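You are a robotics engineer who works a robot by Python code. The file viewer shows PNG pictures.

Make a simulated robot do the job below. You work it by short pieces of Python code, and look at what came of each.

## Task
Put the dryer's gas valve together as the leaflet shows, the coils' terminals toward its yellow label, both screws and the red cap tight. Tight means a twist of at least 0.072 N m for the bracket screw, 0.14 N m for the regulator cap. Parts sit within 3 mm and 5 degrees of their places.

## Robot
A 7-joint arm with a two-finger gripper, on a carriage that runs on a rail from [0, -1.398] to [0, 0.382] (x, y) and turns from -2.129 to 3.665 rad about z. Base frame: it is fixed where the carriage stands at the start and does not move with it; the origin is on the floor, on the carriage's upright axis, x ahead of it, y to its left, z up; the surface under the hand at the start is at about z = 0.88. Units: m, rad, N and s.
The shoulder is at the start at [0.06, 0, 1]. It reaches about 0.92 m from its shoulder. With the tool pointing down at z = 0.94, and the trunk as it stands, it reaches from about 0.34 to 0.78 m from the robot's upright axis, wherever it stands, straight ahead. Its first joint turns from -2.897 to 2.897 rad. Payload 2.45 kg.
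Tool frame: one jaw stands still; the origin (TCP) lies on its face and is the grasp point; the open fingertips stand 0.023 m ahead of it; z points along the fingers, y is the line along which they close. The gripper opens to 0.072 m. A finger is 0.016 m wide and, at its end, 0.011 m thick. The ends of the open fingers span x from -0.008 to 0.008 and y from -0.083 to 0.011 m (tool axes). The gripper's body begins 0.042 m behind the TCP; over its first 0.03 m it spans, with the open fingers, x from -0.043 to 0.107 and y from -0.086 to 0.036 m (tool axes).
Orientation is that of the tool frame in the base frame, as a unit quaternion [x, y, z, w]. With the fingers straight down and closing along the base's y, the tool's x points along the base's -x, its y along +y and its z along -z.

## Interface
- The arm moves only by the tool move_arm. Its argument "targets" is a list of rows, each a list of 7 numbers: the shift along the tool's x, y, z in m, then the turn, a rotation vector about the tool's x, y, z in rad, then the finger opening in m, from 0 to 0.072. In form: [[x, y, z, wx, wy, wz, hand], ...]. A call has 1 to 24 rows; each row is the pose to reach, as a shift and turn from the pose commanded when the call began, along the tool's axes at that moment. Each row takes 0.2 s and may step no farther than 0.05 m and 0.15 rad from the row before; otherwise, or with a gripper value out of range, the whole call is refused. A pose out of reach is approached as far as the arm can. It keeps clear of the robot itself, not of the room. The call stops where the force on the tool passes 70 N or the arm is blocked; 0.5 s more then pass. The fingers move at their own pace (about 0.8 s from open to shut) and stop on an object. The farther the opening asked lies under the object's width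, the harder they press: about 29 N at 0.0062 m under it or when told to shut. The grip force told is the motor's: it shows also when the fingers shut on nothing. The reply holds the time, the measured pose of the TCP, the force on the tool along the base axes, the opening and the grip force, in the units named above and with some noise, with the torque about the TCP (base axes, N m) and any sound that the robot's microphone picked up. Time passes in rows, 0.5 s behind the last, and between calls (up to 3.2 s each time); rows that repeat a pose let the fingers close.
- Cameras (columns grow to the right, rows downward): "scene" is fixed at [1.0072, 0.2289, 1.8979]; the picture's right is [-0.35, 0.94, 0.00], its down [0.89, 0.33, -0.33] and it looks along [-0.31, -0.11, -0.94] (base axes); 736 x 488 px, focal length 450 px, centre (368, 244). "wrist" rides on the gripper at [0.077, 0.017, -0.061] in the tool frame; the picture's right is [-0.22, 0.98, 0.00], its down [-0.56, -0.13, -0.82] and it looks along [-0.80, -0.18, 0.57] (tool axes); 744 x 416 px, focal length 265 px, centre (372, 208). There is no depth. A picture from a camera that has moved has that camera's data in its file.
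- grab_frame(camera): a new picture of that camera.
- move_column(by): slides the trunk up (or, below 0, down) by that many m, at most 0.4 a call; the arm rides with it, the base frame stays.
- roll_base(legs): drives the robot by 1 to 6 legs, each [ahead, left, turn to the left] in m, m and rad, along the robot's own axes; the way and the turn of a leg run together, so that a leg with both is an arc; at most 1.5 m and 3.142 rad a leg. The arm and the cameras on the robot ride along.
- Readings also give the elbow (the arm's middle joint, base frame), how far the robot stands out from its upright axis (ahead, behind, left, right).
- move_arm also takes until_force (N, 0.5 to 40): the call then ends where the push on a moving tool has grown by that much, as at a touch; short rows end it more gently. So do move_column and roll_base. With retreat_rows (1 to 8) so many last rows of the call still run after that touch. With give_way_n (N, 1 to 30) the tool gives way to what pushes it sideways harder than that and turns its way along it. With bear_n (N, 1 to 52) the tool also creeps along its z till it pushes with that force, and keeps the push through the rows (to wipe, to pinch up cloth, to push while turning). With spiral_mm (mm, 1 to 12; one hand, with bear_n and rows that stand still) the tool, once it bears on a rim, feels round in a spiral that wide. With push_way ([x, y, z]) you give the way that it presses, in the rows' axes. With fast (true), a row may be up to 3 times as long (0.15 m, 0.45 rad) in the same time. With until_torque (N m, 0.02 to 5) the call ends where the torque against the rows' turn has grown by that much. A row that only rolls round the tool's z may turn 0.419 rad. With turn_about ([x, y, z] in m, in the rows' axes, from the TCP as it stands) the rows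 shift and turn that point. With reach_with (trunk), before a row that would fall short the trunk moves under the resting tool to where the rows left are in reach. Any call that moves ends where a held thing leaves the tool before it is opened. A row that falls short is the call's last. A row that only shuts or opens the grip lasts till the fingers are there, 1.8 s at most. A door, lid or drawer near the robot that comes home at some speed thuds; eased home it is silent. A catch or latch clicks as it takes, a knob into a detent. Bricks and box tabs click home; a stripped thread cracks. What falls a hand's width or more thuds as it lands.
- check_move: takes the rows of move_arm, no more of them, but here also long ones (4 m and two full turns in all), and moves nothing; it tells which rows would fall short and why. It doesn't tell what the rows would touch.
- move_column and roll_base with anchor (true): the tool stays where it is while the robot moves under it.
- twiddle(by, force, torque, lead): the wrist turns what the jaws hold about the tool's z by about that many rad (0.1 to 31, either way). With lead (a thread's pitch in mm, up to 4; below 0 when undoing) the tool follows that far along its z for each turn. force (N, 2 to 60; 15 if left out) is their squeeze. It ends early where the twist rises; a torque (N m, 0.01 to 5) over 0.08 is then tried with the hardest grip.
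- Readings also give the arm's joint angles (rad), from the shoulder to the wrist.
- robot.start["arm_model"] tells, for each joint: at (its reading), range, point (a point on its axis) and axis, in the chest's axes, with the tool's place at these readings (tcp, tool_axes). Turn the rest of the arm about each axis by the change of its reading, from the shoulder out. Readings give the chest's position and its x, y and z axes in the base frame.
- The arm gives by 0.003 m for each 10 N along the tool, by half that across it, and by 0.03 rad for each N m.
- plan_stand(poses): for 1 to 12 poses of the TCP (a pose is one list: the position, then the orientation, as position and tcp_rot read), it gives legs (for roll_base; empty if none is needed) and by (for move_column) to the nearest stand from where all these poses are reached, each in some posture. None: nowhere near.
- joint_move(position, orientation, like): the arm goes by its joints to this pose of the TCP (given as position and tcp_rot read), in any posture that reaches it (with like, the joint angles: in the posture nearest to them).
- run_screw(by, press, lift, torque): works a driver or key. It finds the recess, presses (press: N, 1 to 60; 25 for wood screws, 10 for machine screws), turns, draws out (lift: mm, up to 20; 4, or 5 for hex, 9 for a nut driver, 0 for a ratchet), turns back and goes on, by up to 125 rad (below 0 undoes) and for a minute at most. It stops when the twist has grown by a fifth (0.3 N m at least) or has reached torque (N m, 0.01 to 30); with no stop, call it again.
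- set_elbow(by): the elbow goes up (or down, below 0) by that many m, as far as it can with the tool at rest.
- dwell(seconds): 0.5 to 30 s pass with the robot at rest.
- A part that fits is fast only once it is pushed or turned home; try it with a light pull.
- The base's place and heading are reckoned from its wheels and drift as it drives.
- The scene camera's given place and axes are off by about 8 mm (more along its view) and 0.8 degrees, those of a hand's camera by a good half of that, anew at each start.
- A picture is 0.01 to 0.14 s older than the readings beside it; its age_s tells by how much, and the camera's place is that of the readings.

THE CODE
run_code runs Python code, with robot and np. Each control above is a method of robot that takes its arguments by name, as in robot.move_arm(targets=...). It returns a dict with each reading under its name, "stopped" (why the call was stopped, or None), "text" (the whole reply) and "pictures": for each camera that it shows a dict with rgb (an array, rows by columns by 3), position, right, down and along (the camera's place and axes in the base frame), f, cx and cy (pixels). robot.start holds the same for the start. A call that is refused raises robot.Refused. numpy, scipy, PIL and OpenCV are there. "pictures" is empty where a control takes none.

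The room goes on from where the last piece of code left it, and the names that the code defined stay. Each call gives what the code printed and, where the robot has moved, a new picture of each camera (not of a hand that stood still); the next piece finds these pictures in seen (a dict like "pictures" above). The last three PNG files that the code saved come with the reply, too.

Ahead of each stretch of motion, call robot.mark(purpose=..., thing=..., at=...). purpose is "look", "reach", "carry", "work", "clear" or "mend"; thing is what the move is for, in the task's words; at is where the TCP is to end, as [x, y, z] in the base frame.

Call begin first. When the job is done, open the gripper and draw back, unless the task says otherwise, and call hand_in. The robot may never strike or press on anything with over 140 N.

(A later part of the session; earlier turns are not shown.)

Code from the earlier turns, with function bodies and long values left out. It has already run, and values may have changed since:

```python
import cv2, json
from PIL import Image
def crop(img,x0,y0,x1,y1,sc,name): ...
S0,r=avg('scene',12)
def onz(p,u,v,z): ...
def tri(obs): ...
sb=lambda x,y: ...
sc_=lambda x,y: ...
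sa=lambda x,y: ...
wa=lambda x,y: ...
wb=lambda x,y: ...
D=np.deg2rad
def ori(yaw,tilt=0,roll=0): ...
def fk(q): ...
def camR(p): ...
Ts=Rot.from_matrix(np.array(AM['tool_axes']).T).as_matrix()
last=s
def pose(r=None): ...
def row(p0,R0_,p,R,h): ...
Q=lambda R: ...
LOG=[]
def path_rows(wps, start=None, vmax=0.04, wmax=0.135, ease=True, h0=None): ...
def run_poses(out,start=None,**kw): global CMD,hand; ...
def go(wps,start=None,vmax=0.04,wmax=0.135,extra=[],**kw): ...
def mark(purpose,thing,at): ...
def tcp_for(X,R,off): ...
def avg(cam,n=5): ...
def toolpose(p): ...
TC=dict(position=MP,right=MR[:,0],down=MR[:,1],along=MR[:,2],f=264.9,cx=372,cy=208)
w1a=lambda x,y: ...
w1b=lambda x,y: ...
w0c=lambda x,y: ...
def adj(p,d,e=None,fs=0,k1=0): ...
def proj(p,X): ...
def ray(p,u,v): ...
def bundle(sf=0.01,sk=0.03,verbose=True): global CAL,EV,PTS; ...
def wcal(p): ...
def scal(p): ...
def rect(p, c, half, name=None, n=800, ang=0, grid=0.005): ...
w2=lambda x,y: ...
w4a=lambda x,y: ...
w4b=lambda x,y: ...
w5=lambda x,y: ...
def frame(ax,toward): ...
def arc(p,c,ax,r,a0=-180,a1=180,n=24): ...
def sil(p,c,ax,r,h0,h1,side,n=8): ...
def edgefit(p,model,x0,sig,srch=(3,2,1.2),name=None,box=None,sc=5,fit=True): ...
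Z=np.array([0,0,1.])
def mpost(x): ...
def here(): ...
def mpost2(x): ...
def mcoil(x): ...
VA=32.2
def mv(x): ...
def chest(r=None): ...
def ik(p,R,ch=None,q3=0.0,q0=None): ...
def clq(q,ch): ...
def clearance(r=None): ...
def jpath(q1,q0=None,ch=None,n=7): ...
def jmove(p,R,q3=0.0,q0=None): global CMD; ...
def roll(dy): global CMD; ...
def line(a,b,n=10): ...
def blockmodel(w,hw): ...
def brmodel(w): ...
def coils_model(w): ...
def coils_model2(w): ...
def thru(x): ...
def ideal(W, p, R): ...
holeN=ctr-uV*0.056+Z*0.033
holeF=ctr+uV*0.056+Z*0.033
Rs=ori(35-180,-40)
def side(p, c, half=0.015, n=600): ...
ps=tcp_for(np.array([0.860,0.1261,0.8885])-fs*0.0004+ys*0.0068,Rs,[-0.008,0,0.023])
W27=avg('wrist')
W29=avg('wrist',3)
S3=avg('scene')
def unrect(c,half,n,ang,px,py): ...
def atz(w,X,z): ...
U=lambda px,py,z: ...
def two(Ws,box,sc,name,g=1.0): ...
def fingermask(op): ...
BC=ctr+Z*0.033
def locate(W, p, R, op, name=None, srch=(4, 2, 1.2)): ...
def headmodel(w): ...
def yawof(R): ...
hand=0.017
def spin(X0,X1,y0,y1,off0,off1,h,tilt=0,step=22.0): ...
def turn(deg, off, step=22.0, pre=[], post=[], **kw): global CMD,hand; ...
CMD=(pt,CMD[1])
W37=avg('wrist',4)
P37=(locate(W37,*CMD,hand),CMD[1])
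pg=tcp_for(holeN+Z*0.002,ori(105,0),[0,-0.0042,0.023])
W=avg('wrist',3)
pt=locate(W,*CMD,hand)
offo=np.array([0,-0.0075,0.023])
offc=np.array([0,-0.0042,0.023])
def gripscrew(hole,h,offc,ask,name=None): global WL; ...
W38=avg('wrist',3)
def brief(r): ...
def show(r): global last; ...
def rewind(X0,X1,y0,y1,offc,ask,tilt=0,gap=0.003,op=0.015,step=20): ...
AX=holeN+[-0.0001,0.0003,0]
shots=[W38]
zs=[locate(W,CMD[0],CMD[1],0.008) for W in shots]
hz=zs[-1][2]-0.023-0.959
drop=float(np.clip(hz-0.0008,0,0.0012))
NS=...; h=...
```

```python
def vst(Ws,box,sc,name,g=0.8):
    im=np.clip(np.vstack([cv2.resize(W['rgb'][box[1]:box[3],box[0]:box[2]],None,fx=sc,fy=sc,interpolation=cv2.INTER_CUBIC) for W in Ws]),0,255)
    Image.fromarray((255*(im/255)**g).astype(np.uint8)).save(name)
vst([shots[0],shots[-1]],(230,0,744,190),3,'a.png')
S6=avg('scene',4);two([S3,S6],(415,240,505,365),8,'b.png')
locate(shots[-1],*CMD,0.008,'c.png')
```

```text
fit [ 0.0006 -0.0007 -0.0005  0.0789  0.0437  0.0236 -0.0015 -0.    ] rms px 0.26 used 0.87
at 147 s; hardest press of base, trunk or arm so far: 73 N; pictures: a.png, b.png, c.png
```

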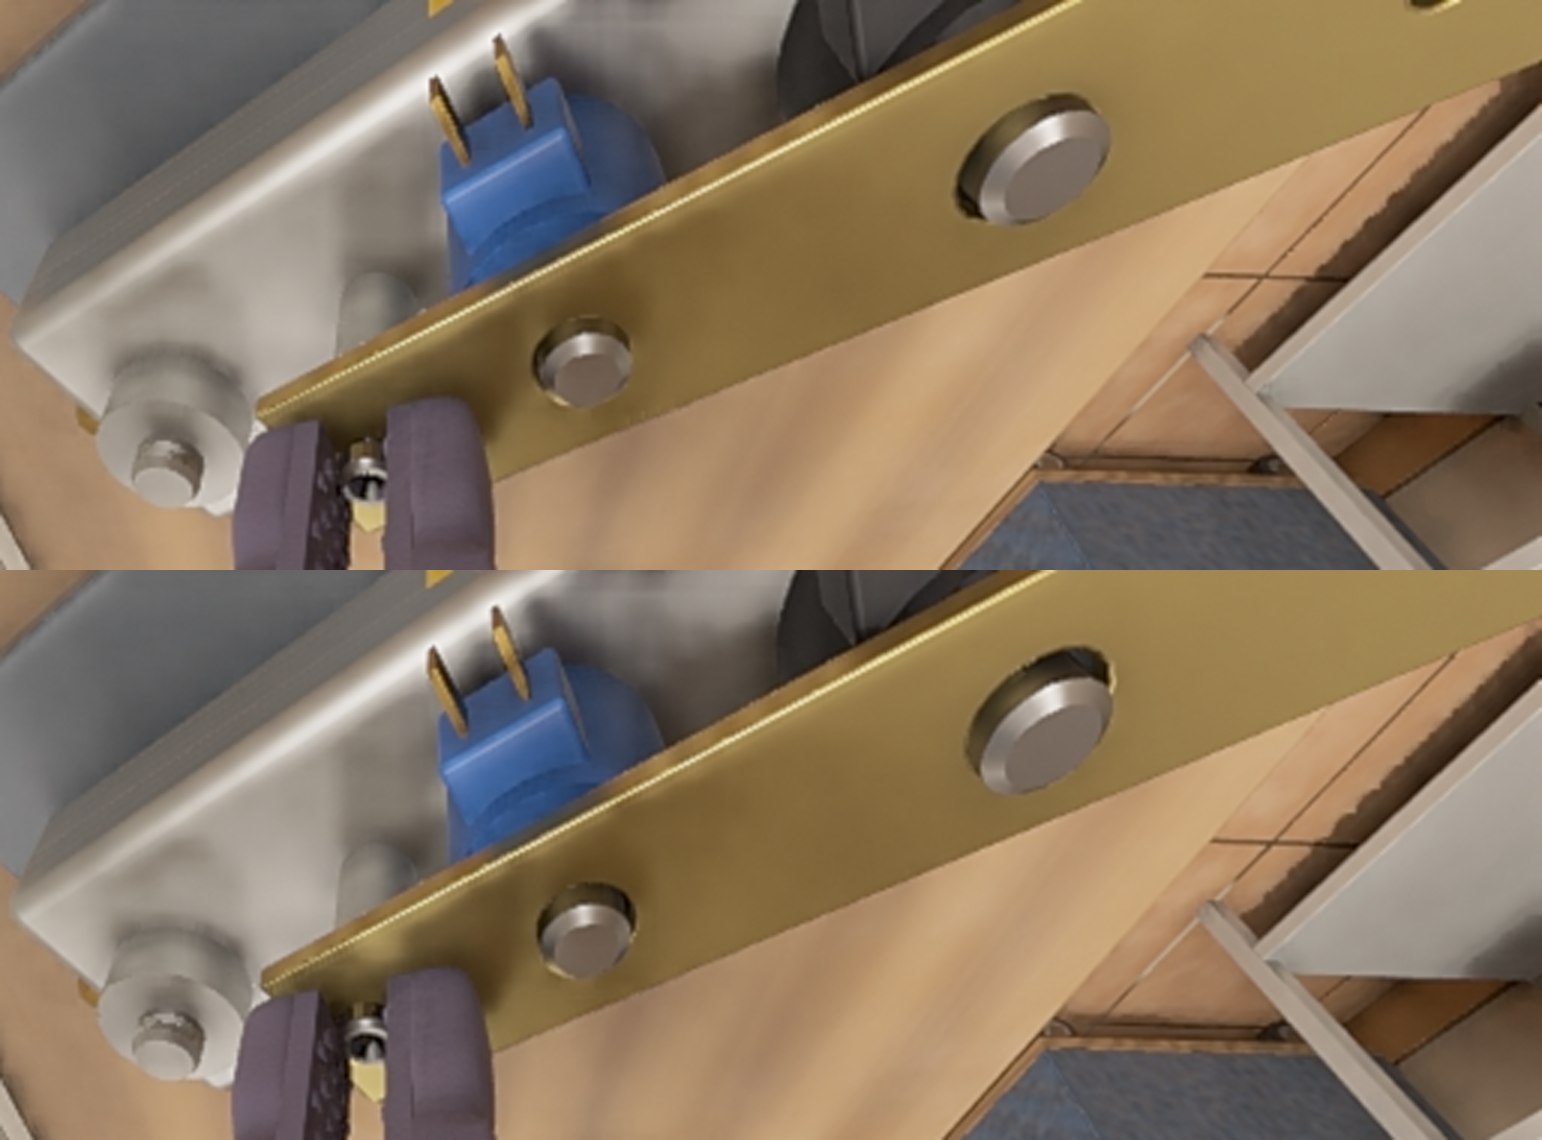

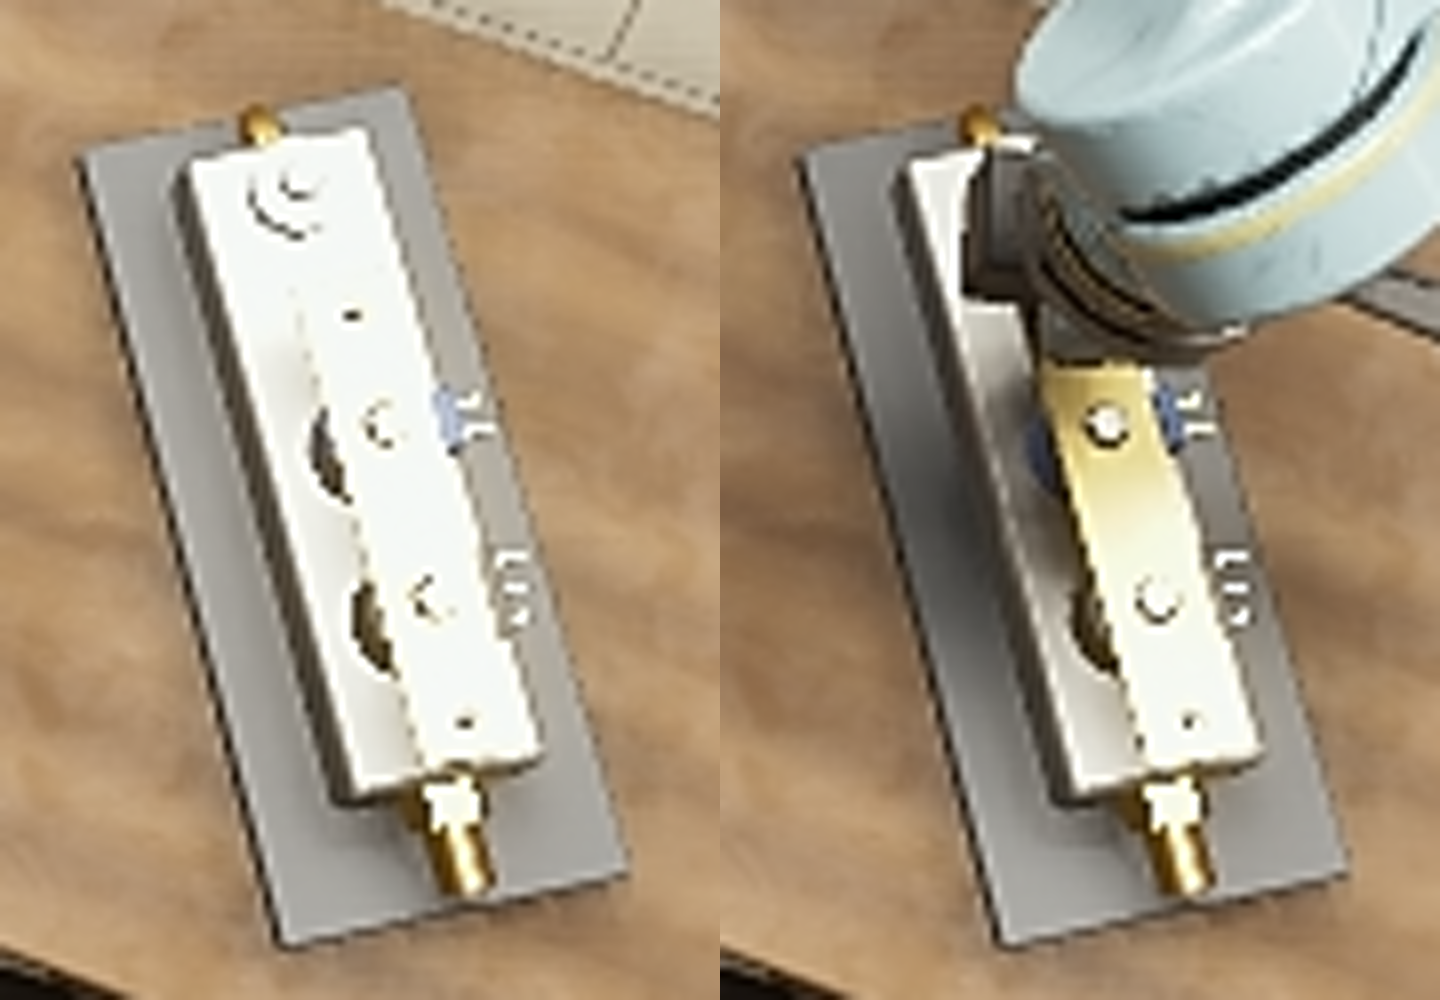

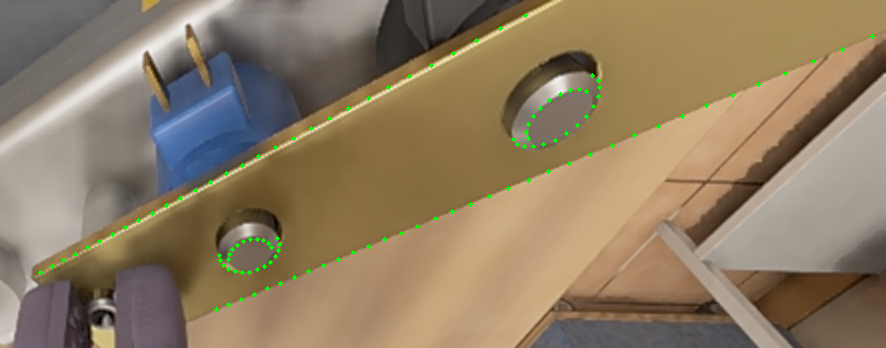

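```python
Hl=np.array([0.8441,-0.0537,0.8886])
def ikall(p,R,ch,q3):
    S=[]
    for q5 in (-2,-1,0,1,2):
        for q6 in (-0.6,0.6):
            for q7 in (-2,0,2):
                q,e_=ik(p,R,ch,q3,[0,1.1,q3,1.1,q5,q6,q7])
                if e_<2e-4 and abs(q[2]-q3)<0.05 and not any(np.abs(q-t).max()<0.05 for t in S): S.append(q)
    return S
Rl=ori(-181,-56);pl_=tcp_for(Hl,Rl,[-0.004,-0.006,0.0214])
for yr,q3 in ((-0.06,0.6),(-0.12,0.5),(-0.2,0.0),(-0.2,0.4)):
    ch=np.array([0,yr,1.1]);print(yr,q3,[(q.round(2),clq(q,ch)) for q in ikall(pl_,Rl,ch,q3)])
for yr in (0.34,0.378):
  for tl in (19,26,31):
    o=[]
    for yw in (60,45,30,0,-30,-45,-60):
        R_=ori(yw,tl);ch=np.array([0,yr,1.1]);q,e_=ik(tcp_for(holeF,R_,[0.007,-0.004,0.023]),R_,ch,0,[0,1,0,1,0,1,0]);o.append(clq(q,ch))
    print(yr,tl,o)
Xl=np.array([0.847,-0.054,0.8885])
Image.fromarray(np.hstack([rect(ideal(W27,ps,Rs),Xl,0.015,n=500),rect(wcal(W29),Xl,0.015,n=500),rect(ideal(W37,*P37),Xl,0.015,n=500)])).save('a.png')
s0=scal(S0);p00=np.array([0.4498,-0.0485,1.227])
edgefit(s0,lambda x:[line(p00+Ts@[-0.043,-0.03,-0.042],p00+Ts@[-0.043,0.02,-0.042],6),line(p00+Ts@[-0.043,-0.03,-0.072],p00+Ts@[-0.043,0.02,-0.072],6),line(p00+Ts@[-0.008,0,0.023],p00+Ts@[-0.008,0,-0.042],6)],[0],None,name='b.png',box=(280,0,365,70),sc=14,fit=False)
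```

```text
-0.06 0.6 [(array([ 0.31,  1.23,  0.6 ,  1.32, -2.66,  0.51, -1.21]), 0.122), (array([ 0.31,  1.23,  0.6 ,  1.32,  0.74, -0.51,  2.2 ]), 0.122)]
-0.12 0.5 [(array([ 0.16,  1.21,  0.5 ,  1.31, -2.6 ,  0.54, -1.14]), 0.122), (array([ 0.16,  1.21,  0.5 ,  1.31,  0.82, -0.54,  2.28]), 0.122)]
-0.2 0.0 [(array([-0.23,  1.18, -0.  ,  1.23, -2.5 ,  0.35, -0.66]), 0.121), (array([-0.23,  1.18,  0.  ,  1.23,  0.82, -0.35,  2.66]), 0.121)]
-0.2 0.4 [(array([-0.02,  1.21,  0.4 ,  1.23, -2.43,  0.56, -1.15]), 0.122), (array([-0.02,  1.21,  0.4 ,  1.23,  0.99, -0.56,  2.27]), 0.122)]
0.34 19 [-0.004, 0.02, 0.034, 0.041, 0.021, -0.003, -0.052]
0.34 26 [0.015, 0.041, 0.054, 0.06, 0.043, 0.021, -0.02]
0.34 31 [0.024, 0.049, 0.062, 0.067, 0.051, 0.03, -0.009]
0.378 19 [-0.006, 0.019, 0.034, 0.043, 0.026, 0.006, -0.031]
0.378 26 [0.012, 0.039, 0.054, 0.062, 0.048, 0.028, -0.006]
0.378 31 [0.02, 0.046, 0.061, 0.068, 0.055, 0.037, 0.004]
at 147 s; hardest press of base, trunk or arm so far: 73 N; pictures: a.png, b.png
```

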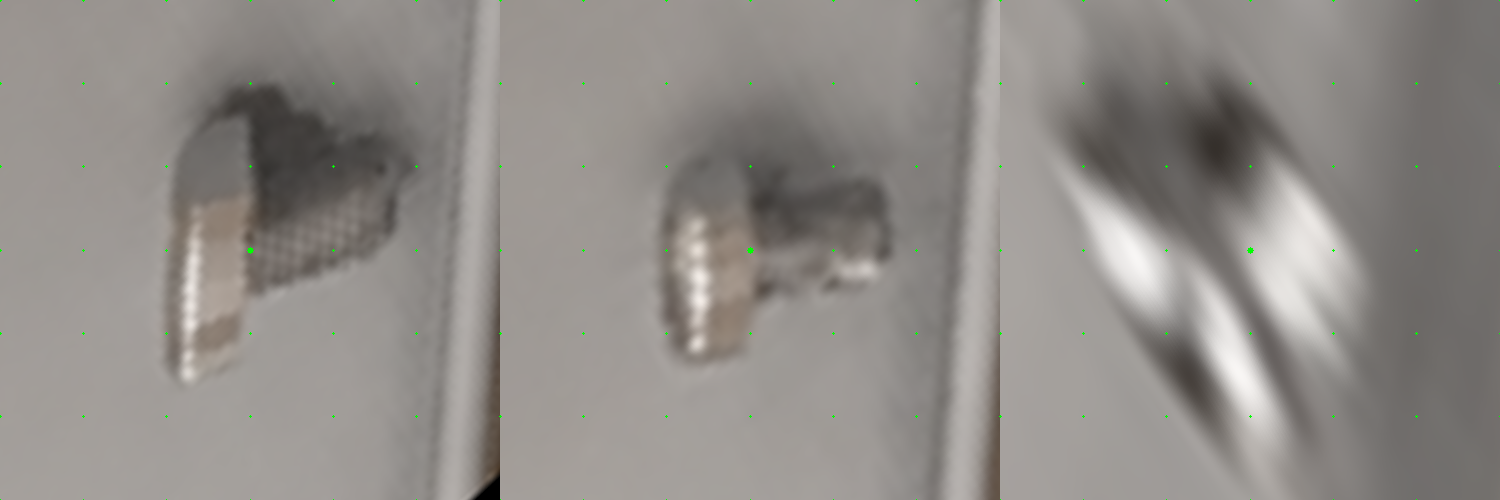

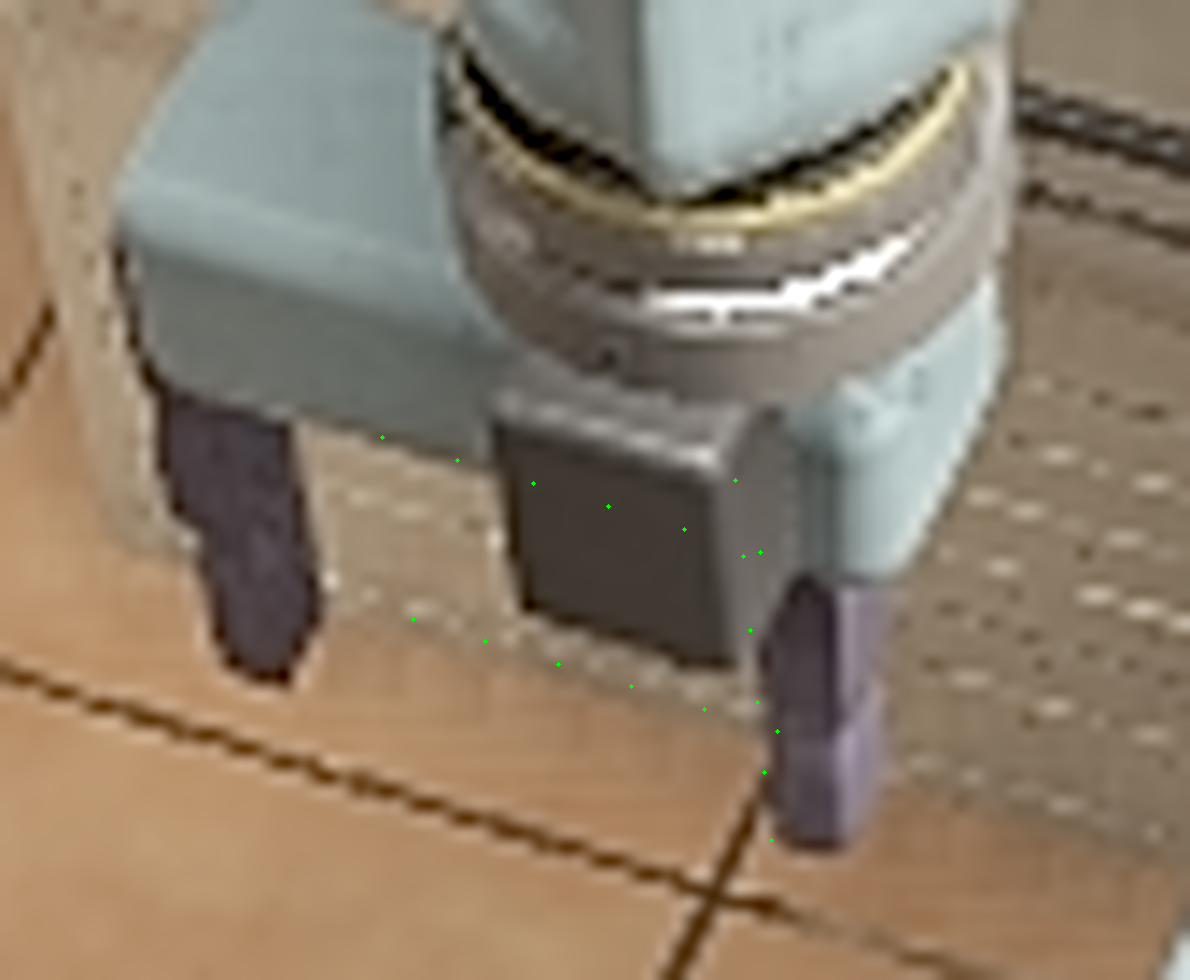

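```python
TL=59;Rl=ori(-181,-TL);fl=np.array([np.cos(D(-1)),np.sin(D(-1)),0]);yl=Rl[:,1]
pgl=tcp_for(np.array([0.8452,-0.0540,0.8848])-fl*0.0006+yl*0.0075,Rl,[-0.008,0,0.023])
p0,R_=CMD;p1=p0+R_[:,1]*0.003
mark('clear','screw',p1+Z*0.06)
r=run_poses([(p0,R_,0.016),(p1+Z*0.002,R_,0.016),(p1+Z*0.02,R_,0.016),(p1+Z*0.045,R_,0.016),(p1+Z*0.06,R_,0.016)],start=CMD)
W39=avg('wrist',3);P39=CMD
assert clearance()>0.05
mark('reach','second screw',pgl)
roll(-0.26)
pre=pgl+Z*0.022-fl*0.012
q1,e_=ik(pre,Rl,q3=0.6,q0=[0.31,1.23,0.6,1.32,0.74,-0.51,2.2]);print(q1,e_);jpath(q1,n=11)
rect(ideal(W39,*P39),BC,0.08,'a.png',ang=VA,n=1100)
```

```text
p [0.7231, 0.3285, 1.0445] F [0.0, -0.4, -0.4] M [0.0, -0.01, 0.01] g 0.0159 0.0 q3 -0.518 q7 0.796 cl 0.083 []
  p [0.7217, 0.0706, 1.0449] F [0.4, -0.6, -0.5] M [0.01, -0.01, -0.03] g 0.0159 0.1 q3 -0.517 q7 0.796 cl 0.082 []
[0.7218 0.0704 1.0431] [ 0.0001 -0.0359  1.0994] 0.082
[ 0.3746  1.1794  0.6     1.4149  0.5804 -0.5487  2.3588] 3.204095077426579e-15
  tcp [0.723  0.0651 1.0437] z [-0.004   0.0003 -1.    ] cam [0.7203 0.1439 1.1047] clear 0.082
  tcp [0.7394 0.0497 1.0076] z [ 0.0704  0.0483 -0.9964] cam [0.7407 0.1253 1.0726] clear 0.072
  tcp [0.754  0.0374 0.9756] z [ 0.155   0.0984 -0.983 ] cam [0.7595 0.1081 1.0456] clear 0.067
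  tcp [0.7672 0.0274 0.9486] z [ 0.2481  0.1446 -0.9579] cam [0.7766 0.0914 1.0244] clear 0.068
  tcp [0.7792 0.0186 0.9273] z [ 0.3474  0.1809 -0.9201] cam [0.7917 0.074  1.0092] clear 0.074
  tcp [0.7899 0.0099 0.9121] z [ 0.4496  0.2017 -0.8701] cam [0.8042 0.0547 1.    ] clear 0.084
  tcp [0.7994 0.0003 0.9032] z [ 0.5508  0.2028 -0.8096] cam [0.8135 0.033  0.9963] clear 0.097
  tcp [ 0.8072 -0.011   0.9004] z [ 0.6466  0.1814 -0.7409] cam [0.8186 0.0086 0.9975] clear 0.113
  tcp [ 0.8131 -0.0248  0.9035] z [ 0.7323  0.137  -0.667 ] cam [ 0.8191 -0.0185  1.0028] clear 0.125
  tcp [ 0.8165 -0.0415  0.912 ] z [ 0.8037  0.0705 -0.5909] cam [ 0.8142 -0.0476  1.0115] clear 0.121
  tcp [ 0.8169 -0.061   0.9255] z [ 0.857 -0.015 -0.515] cam [ 0.804  -0.0778  1.0229] clear 0.118
at 151 s; hardest press of base, trunk or arm so far: 73 N; pictures: scene, wrist, a.png
```

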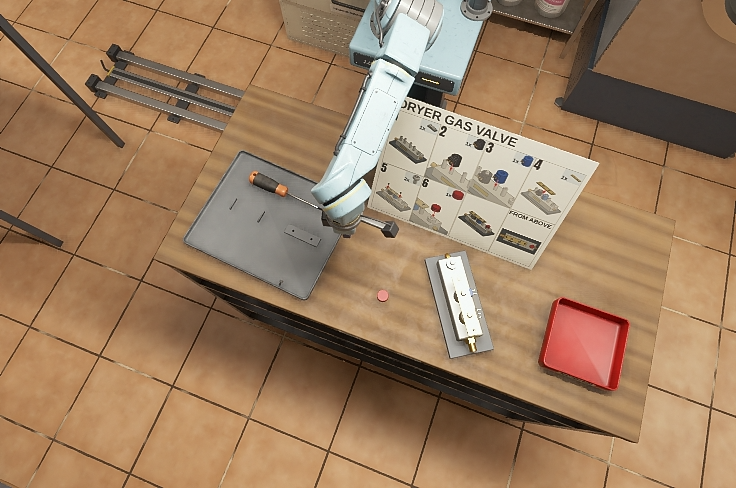

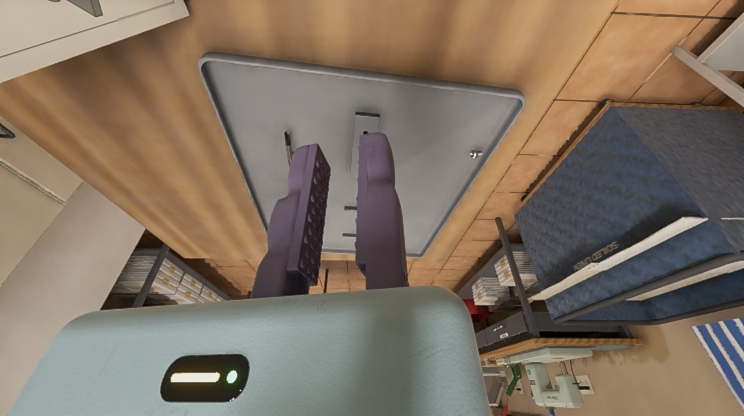

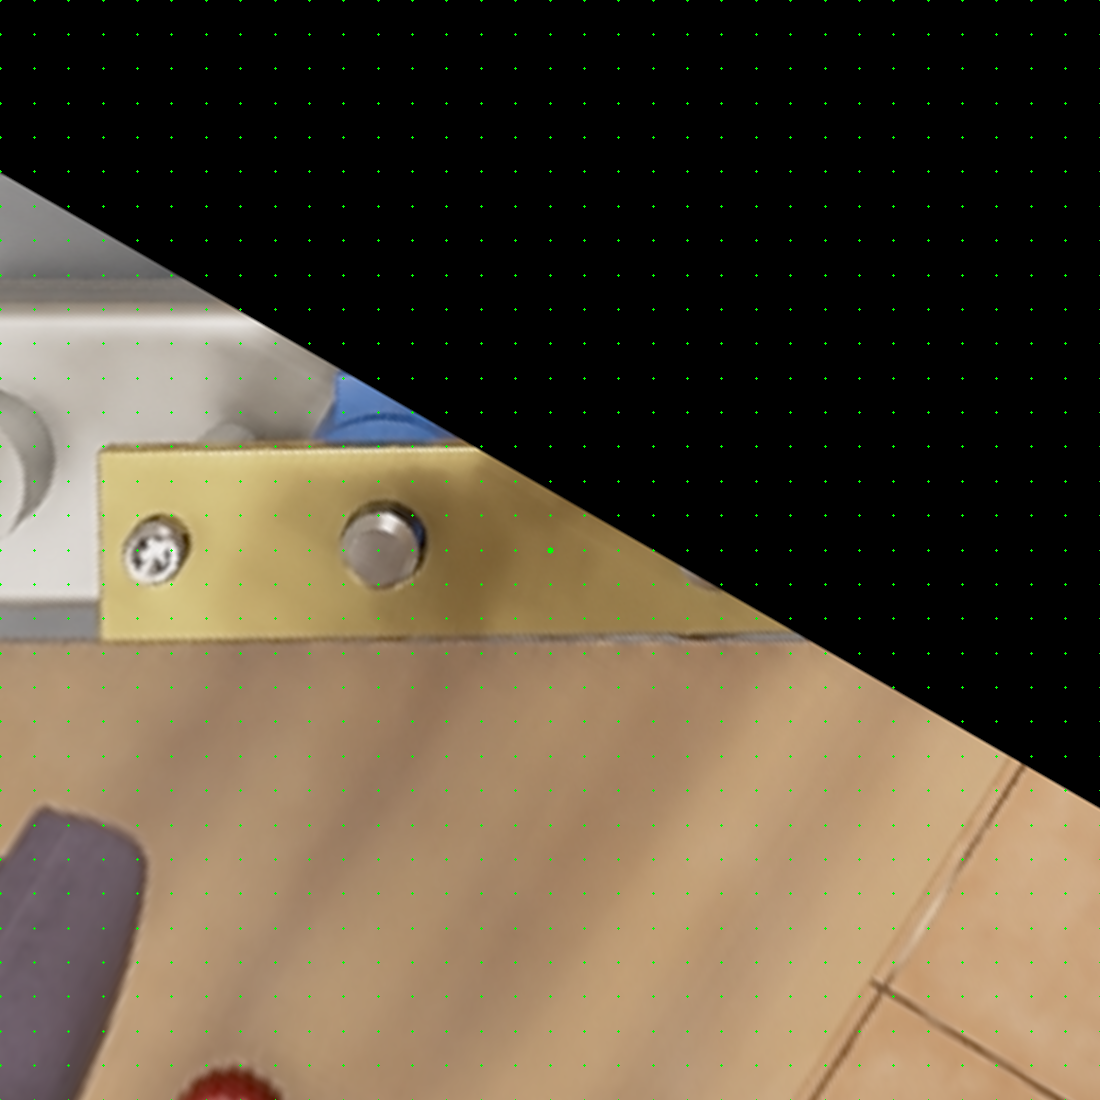

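```python
W40=avg('wrist',4)
hi_=pgl+Z*0.09-fl*0.012;qq=[0.31,1.23,0.6,1.32,0.74,-0.51,2.2]
q1,e_=ik(hi_,Rl,q3=0.6,q0=qq);print(q1,e_);q0=np.array(last['joint angles'])
lowz=min((lambda pT:(pT[0][7]+chest()+pT[1]@[0,0,0.023])[2])(fk(q0+(q1-q0)*f)) for f in np.linspace(0,1,21));cl=min(clq(q0+(q1-q0)*f,chest()) for f in np.linspace(0,1,21));print(lowz,cl)
assert lowz>0.925 and cl>0.04
mark('reach','second screw',pgl)
jmove(hi_,Rl,q3=0.6,q0=qq)
print(robot.check_move(targets=[[float(x) for x in row(*CMD,p,Rl,hand)] for p in (pre,pgl)])['text'])
r=go([(pre,Rl,hand)],start=CMD,vmax=0.025);print(pre)
W41=avg('wrist',5);print(toolpose(W41)[0],last['joint angles'])
Image.fromarray(np.hstack([rect(ideal(W41,*CMD),Xl,0.015,n=750),rect(wcal(W40),Xl,0.015,n=750)])).save('a.png')
crop(W40['rgb'],455,138,495,170,24,'b.png')
```

```text
[ 0.3767  1.0507  0.6     1.4402  0.7352 -0.4716  2.2231] 4.296096811629013e-10
0.9350477484108357 0.076
  p [0.8165, -0.0595, 0.9948] F [0.2, -0.4, 0.8] M [0.0, 0.01, 0.0] g 0.0159 0.0 q3 0.593 q7 2.239 cl 0.146 []
want [ 0.3767  1.0507  0.6     1.4402  0.7352 -0.4716  2.2231] clear 0.146
every row is in reach
  p [0.8165, -0.0622, 0.9247] F [-0.6, -0.7, -0.4] M [0.03, 0.01, -0.01] g 0.0159 0.1 q3 0.656 q7 2.297 cl 0.121 []
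[ 0.8169 -0.061   0.9255]
[ 0.8163 -0.0603  0.9254] [0.41, 1.199, 0.656, 1.415, 0.609, -0.571, 2.297]
at 157 s; hardest press of base, trunk or arm so far: 73 N; pictures: scene, wrist, a.png, b.png
```

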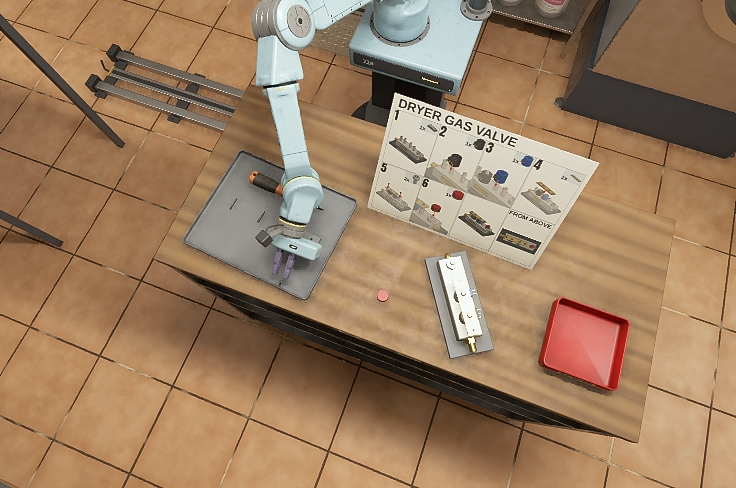

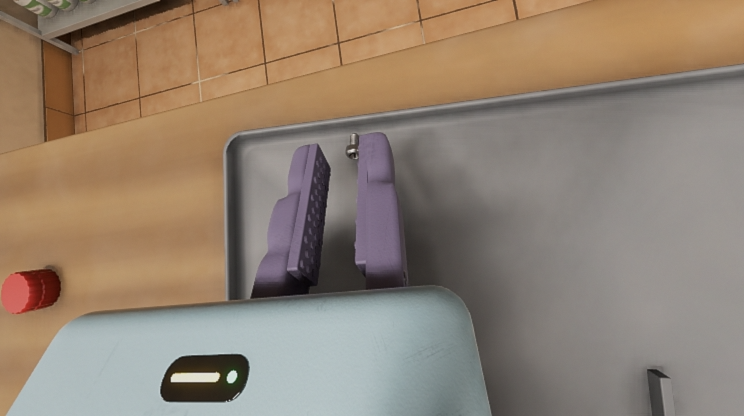

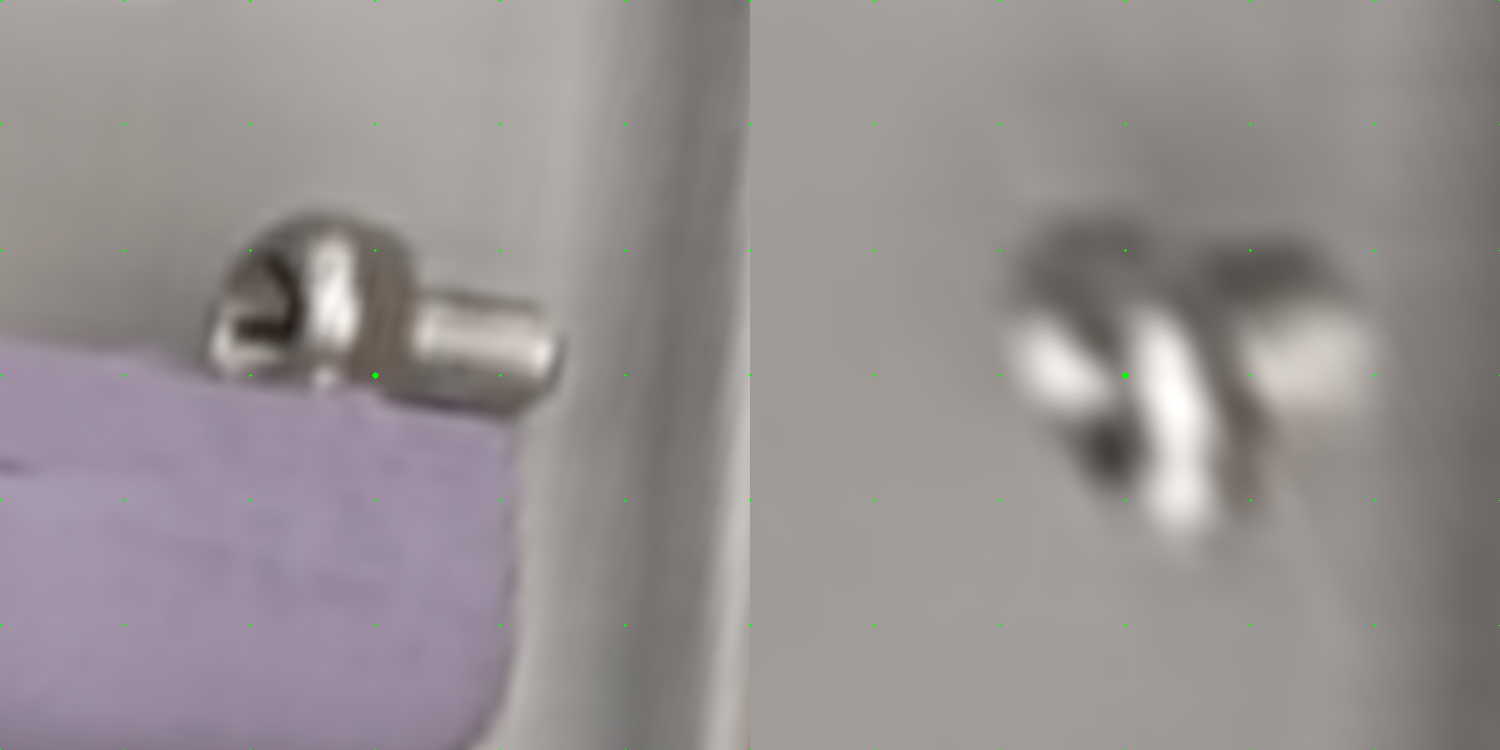

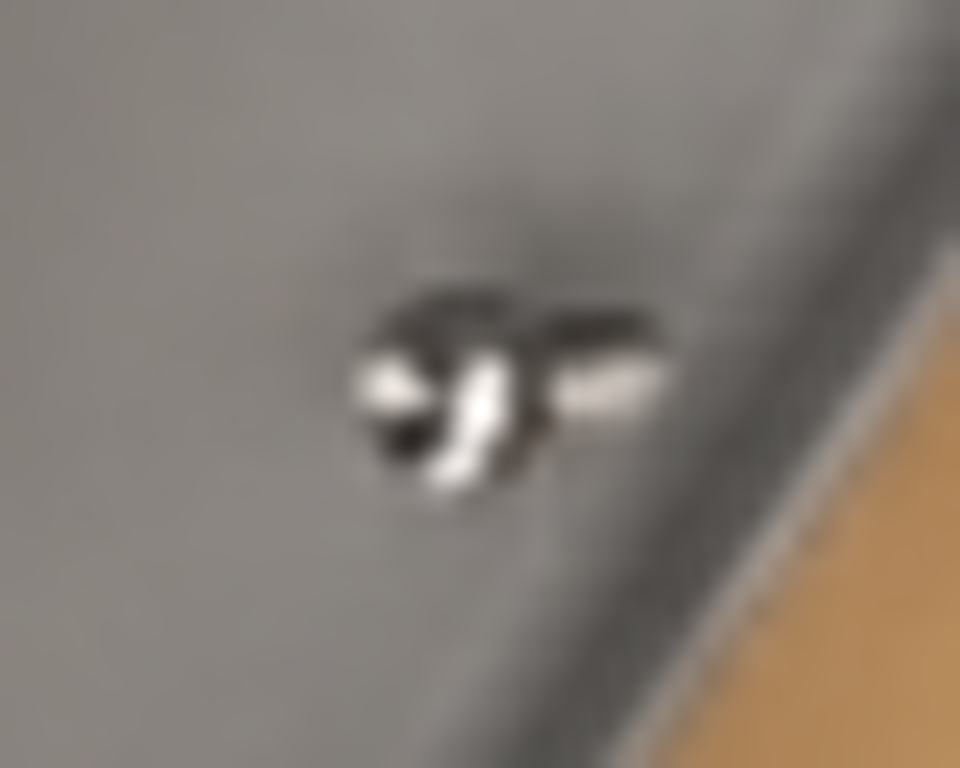

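```python
Rl=ori(-184,-TL);fl=np.array([np.cos(D(-4)),np.sin(D(-4)),0]);yl=Rl[:,1]
Hl=np.array([0.8453,-0.0520,0.8885])
pgl=tcp_for(np.array([*Hl[:2],0.8840])-fl*0.0005+yl*0.0066,Rl,[-0.008,0,0.023])
mark('reach','second screw',pgl)
out=[(pgl+Z*h-fl*b,Rl,hand) for h,b in ((0.018,0.008),(0.014,0.004),(0.010,0.001),(0.007,0),(0.004,0),(0.002,0),(0.001,0),(0,0),(-0.001,0),(-0.002,0))]
r=run_poses(out,start=CMD,until_force=3);print(pgl,last['joint angles'])
W42=avg('wrist',5);print(toolpose(W42)[0])
w=ideal(W42,pgl,Rl)
rect(w,Hl,0.015,'a.png',n=900,ang=-4,grid=0.0025)
```

```text
p [0.8289, -0.0578, 0.9036] F [0.3, 0.4, 0.4] M [-0.02, 0.01, 0.0] g 0.0159 0.0 q3 0.628 q7 2.3 cl 0.113 ["stopped in row 10: the force on the tool changed by as much as was asked; the commanded pose now lies on the row's line, as far along as the tool got"]
STOPPED stopped in row 10: the force on the tool changed by as much as was asked; the commanded pose now lies on the row's line, as far along as the tool got
[ 0.8288 -0.0575  0.9027] [0.363, 1.255, 0.628, 1.337, 0.661, -0.602, 2.3]
[ 0.8301 -0.0577  0.9025]
at 159 s; hardest press of base, trunk or arm so far: 73 N; pictures: scene, wrist, a.png
```

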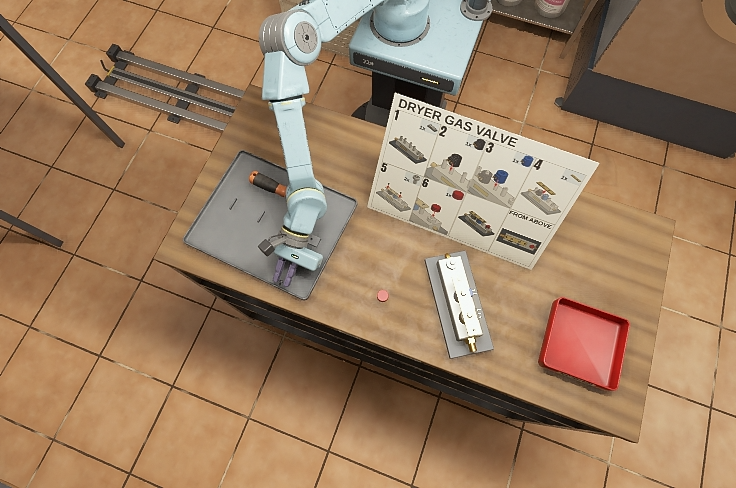

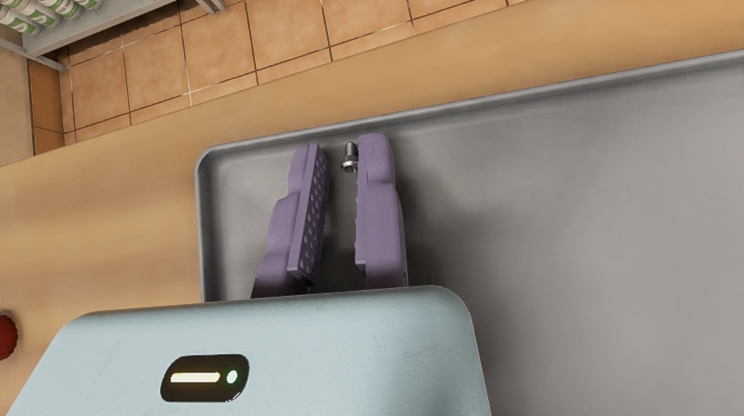

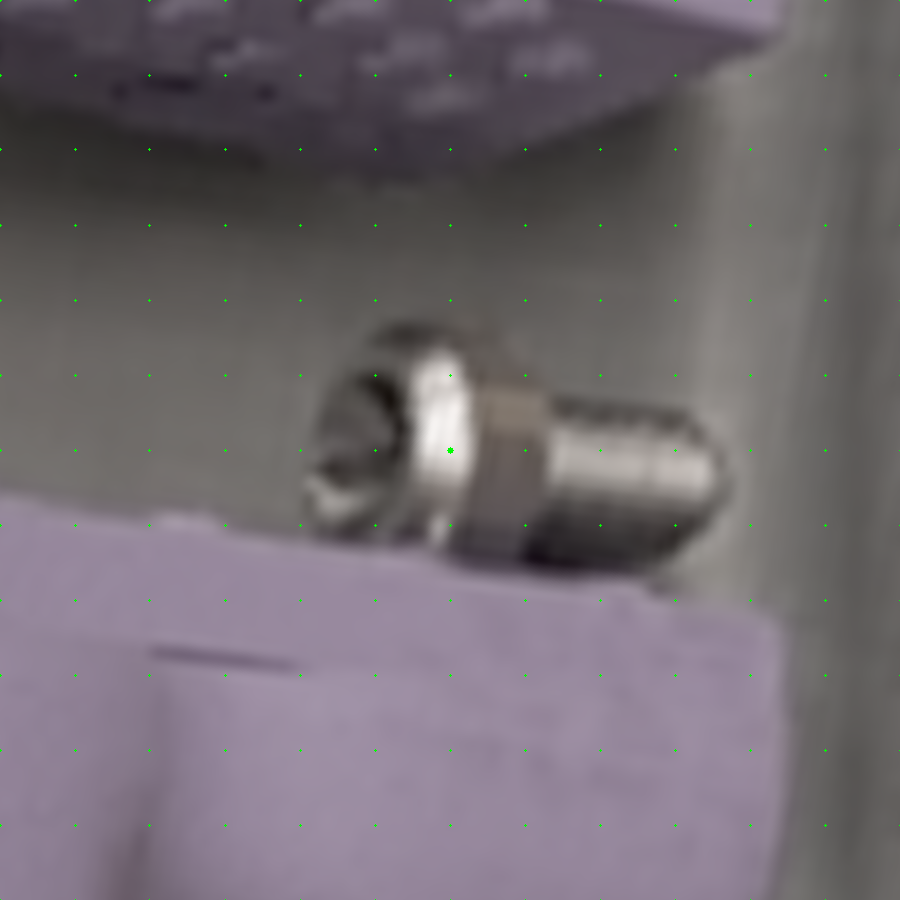

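```python
p2=pgl-yl*0.0018+Z*0.0003-fl*0.0001
mark('reach','second screw',p2)
r=run_poses([(p2,Rl,0.016),(p2,Rl,0.016),(p2,Rl,0.003)],start=(pgl,Rl))
W43=avg('wrist',4)
assert 0.007<r['grip_width']<0.0095
mark('carry','second screw',holeF+Z*0.03)
r=go([(p2+Z*0.09-fl*0.02,Rl,hand)],start=CMD,vmax=0.03)
W44=avg('wrist',8)
two([W42,W43,W44],(335,130,370,185),14,'a.png',0.7)
```

```text
p [0.8281, -0.0562, 0.9028] F [0.4, 1.0, 0.2] M [-0.02, -0.03, -0.01] g 0.0081 22.7 q3 0.628 q7 2.3 cl 0.112 ['mean force: [-0.22, -0.27, 0.23]']
  p [0.8089, -0.0543, 0.9915] F [0.2, 0.9, 0.2] M [0.0, 0.0, -0.01] g 0.0081 21.8 q3 0.607 q7 2.253 cl 0.13 []
at 162 s; hardest press of base, trunk or arm so far: 73 N; pictures: scene, wrist, a.png
```

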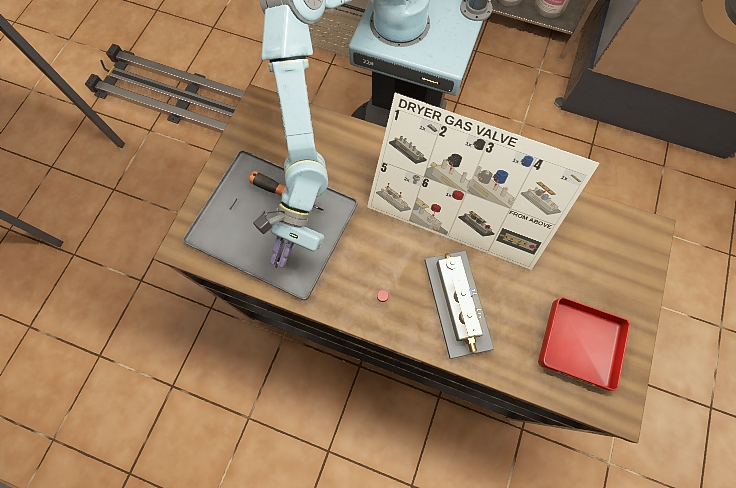

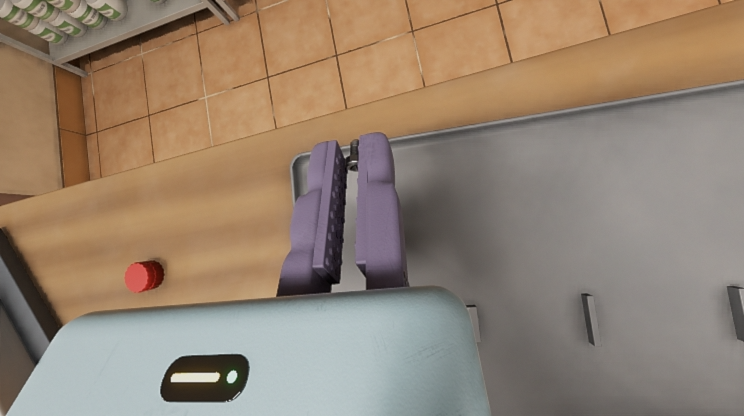

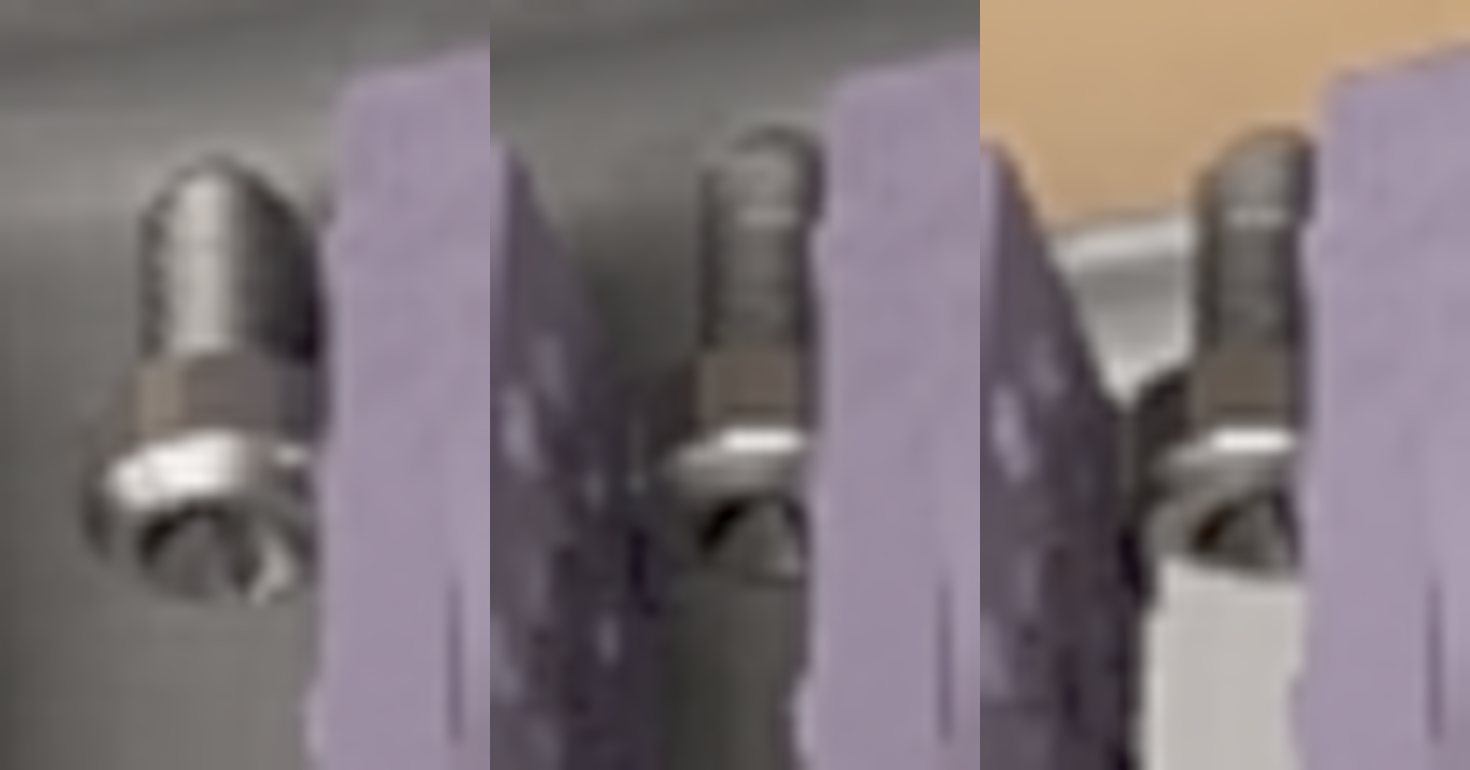

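```python
def toolview(W):
    q=wcal(TC);q['rgb']=W['rgb'];return q
def screwmodel(w,right=False):
    def m(x):
        c=x[:3];a=np.array([np.sin(x[3]),x[4],np.cos(x[3])]);a/=np.linalg.norm(a)   # c: underside centre, a: toward the tip
        L=[arc(w,c+a*0.008,-a,0.0021,-35,80,8),sil(w,c,-a,0.0024,-0.0072,-0.002,1,8),arc(w,c,-a,0.00445,-10,75,8),arc(w,c-a*0.0027,-a,0.00445,-10,30,5),arc(w,c-a*0.0042,-a,0.0035,110,190,8),arc(w,c-a*0.0042,-a,0.0026,-20,60,6)]
        return L
    return m
w=toolview(W42);c42=Rl.T@(Hl+fl*0.001-Z*0.0004-pgl)
x42=edgefit(w,screwmodel(w),[*c42,D(16),0],[.0005,.0005,.0005,.05,.05],srch=(1.5,1),name='a.png');print(np.rad2deg(x42[3:]))
w=toolview(W44)
x44=edgefit(w,screwmodel(w),[x42[0]+0.0002,-0.004,x42[2]+0.0005,D(24),0],[.0004,.0003,.0004,.08,.05],srch=(1.5,1),name='b.png');print(np.rad2deg(x44[3:]))
a_=np.array([np.sin(x44[3]),x44[4],np.cos(x44[3])]);tip_t=x44[:3]+a_*0.008;print(tip_t,(tip_t-[0.008,0,0.023])@a_)
R2=ori(40,22);pin=tcp_for(holeF,R2,tip_t);dy=0.35-chest()[1]
q1,e_=ik(pin+[0,-dy,0.028],R2,q3=0.1,q0=[0,1,0,1,0,1,-0.8]);print(q1,e_);jpath(q1,n=9);print([clq(q1,[0,y,1.1]) for y in (0.1,0.2,0.35)])
```

```text
fit [-0.0043 -0.0065  0.0227  0.2396  0.0033] rms px 0.38 used 0.81
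[13.7282  0.1865]
fit [-0.0043 -0.004   0.023   0.3526  0.0405] rms px 0.3 used 0.88
[20.2033  2.3227]
[-0.0015 -0.0037  0.0305] 0.00363758154840747
[ 0.0553  1.0545  0.1     0.8971 -0.0804  1.0632 -1.1063] 3.3306690738754696e-15
  tcp [ 0.8076 -0.061   0.9926] z [ 0.8558 -0.0671 -0.513 ] cam [ 0.7935 -0.0771  1.0899] clear 0.13
  tcp [ 0.8204 -0.0459  0.9927] z [ 0.843   0.0439 -0.5361] cam [ 0.81   -0.0336  1.0911] clear 0.144
  tcp [ 0.8283 -0.0319  0.9929] z [ 0.8081  0.1438 -0.5712] cam [0.8094 0.0071 1.0827] clear 0.151
  tcp [ 0.8316 -0.0199  0.9932] z [ 0.7523  0.2261 -0.6188] cam [0.794  0.0361 1.0666] clear 0.151
  tcp [ 0.8306 -0.0107  0.9939] z [ 0.6784  0.2848 -0.6772] cam [0.7697 0.0474 1.0473] clear 0.145
  tcp [ 0.826  -0.0048  0.9955] z [ 0.5903  0.3159 -0.7428] cam [0.7437 0.039  1.0308] clear 0.138
  tcp [ 0.8185 -0.0022  0.9989] z [ 0.4926  0.3177 -0.8102] cam [0.7232 0.0145 1.0228] clear 0.128
  tcp [ 0.8088 -0.0025  1.0051] z [ 0.3901  0.2913 -0.8735] cam [ 0.7129 -0.0189  1.0266] clear 0.119
  tcp [ 0.7975 -0.0048  1.0147] z [ 0.287   0.2408 -0.9272] cam [ 0.7144 -0.0524  1.0425] clear 0.11
[0.056, 0.057, 0.058]
at 162 s; hardest press of base, trunk or arm so far: 73 N; pictures: a.png, b.png
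```

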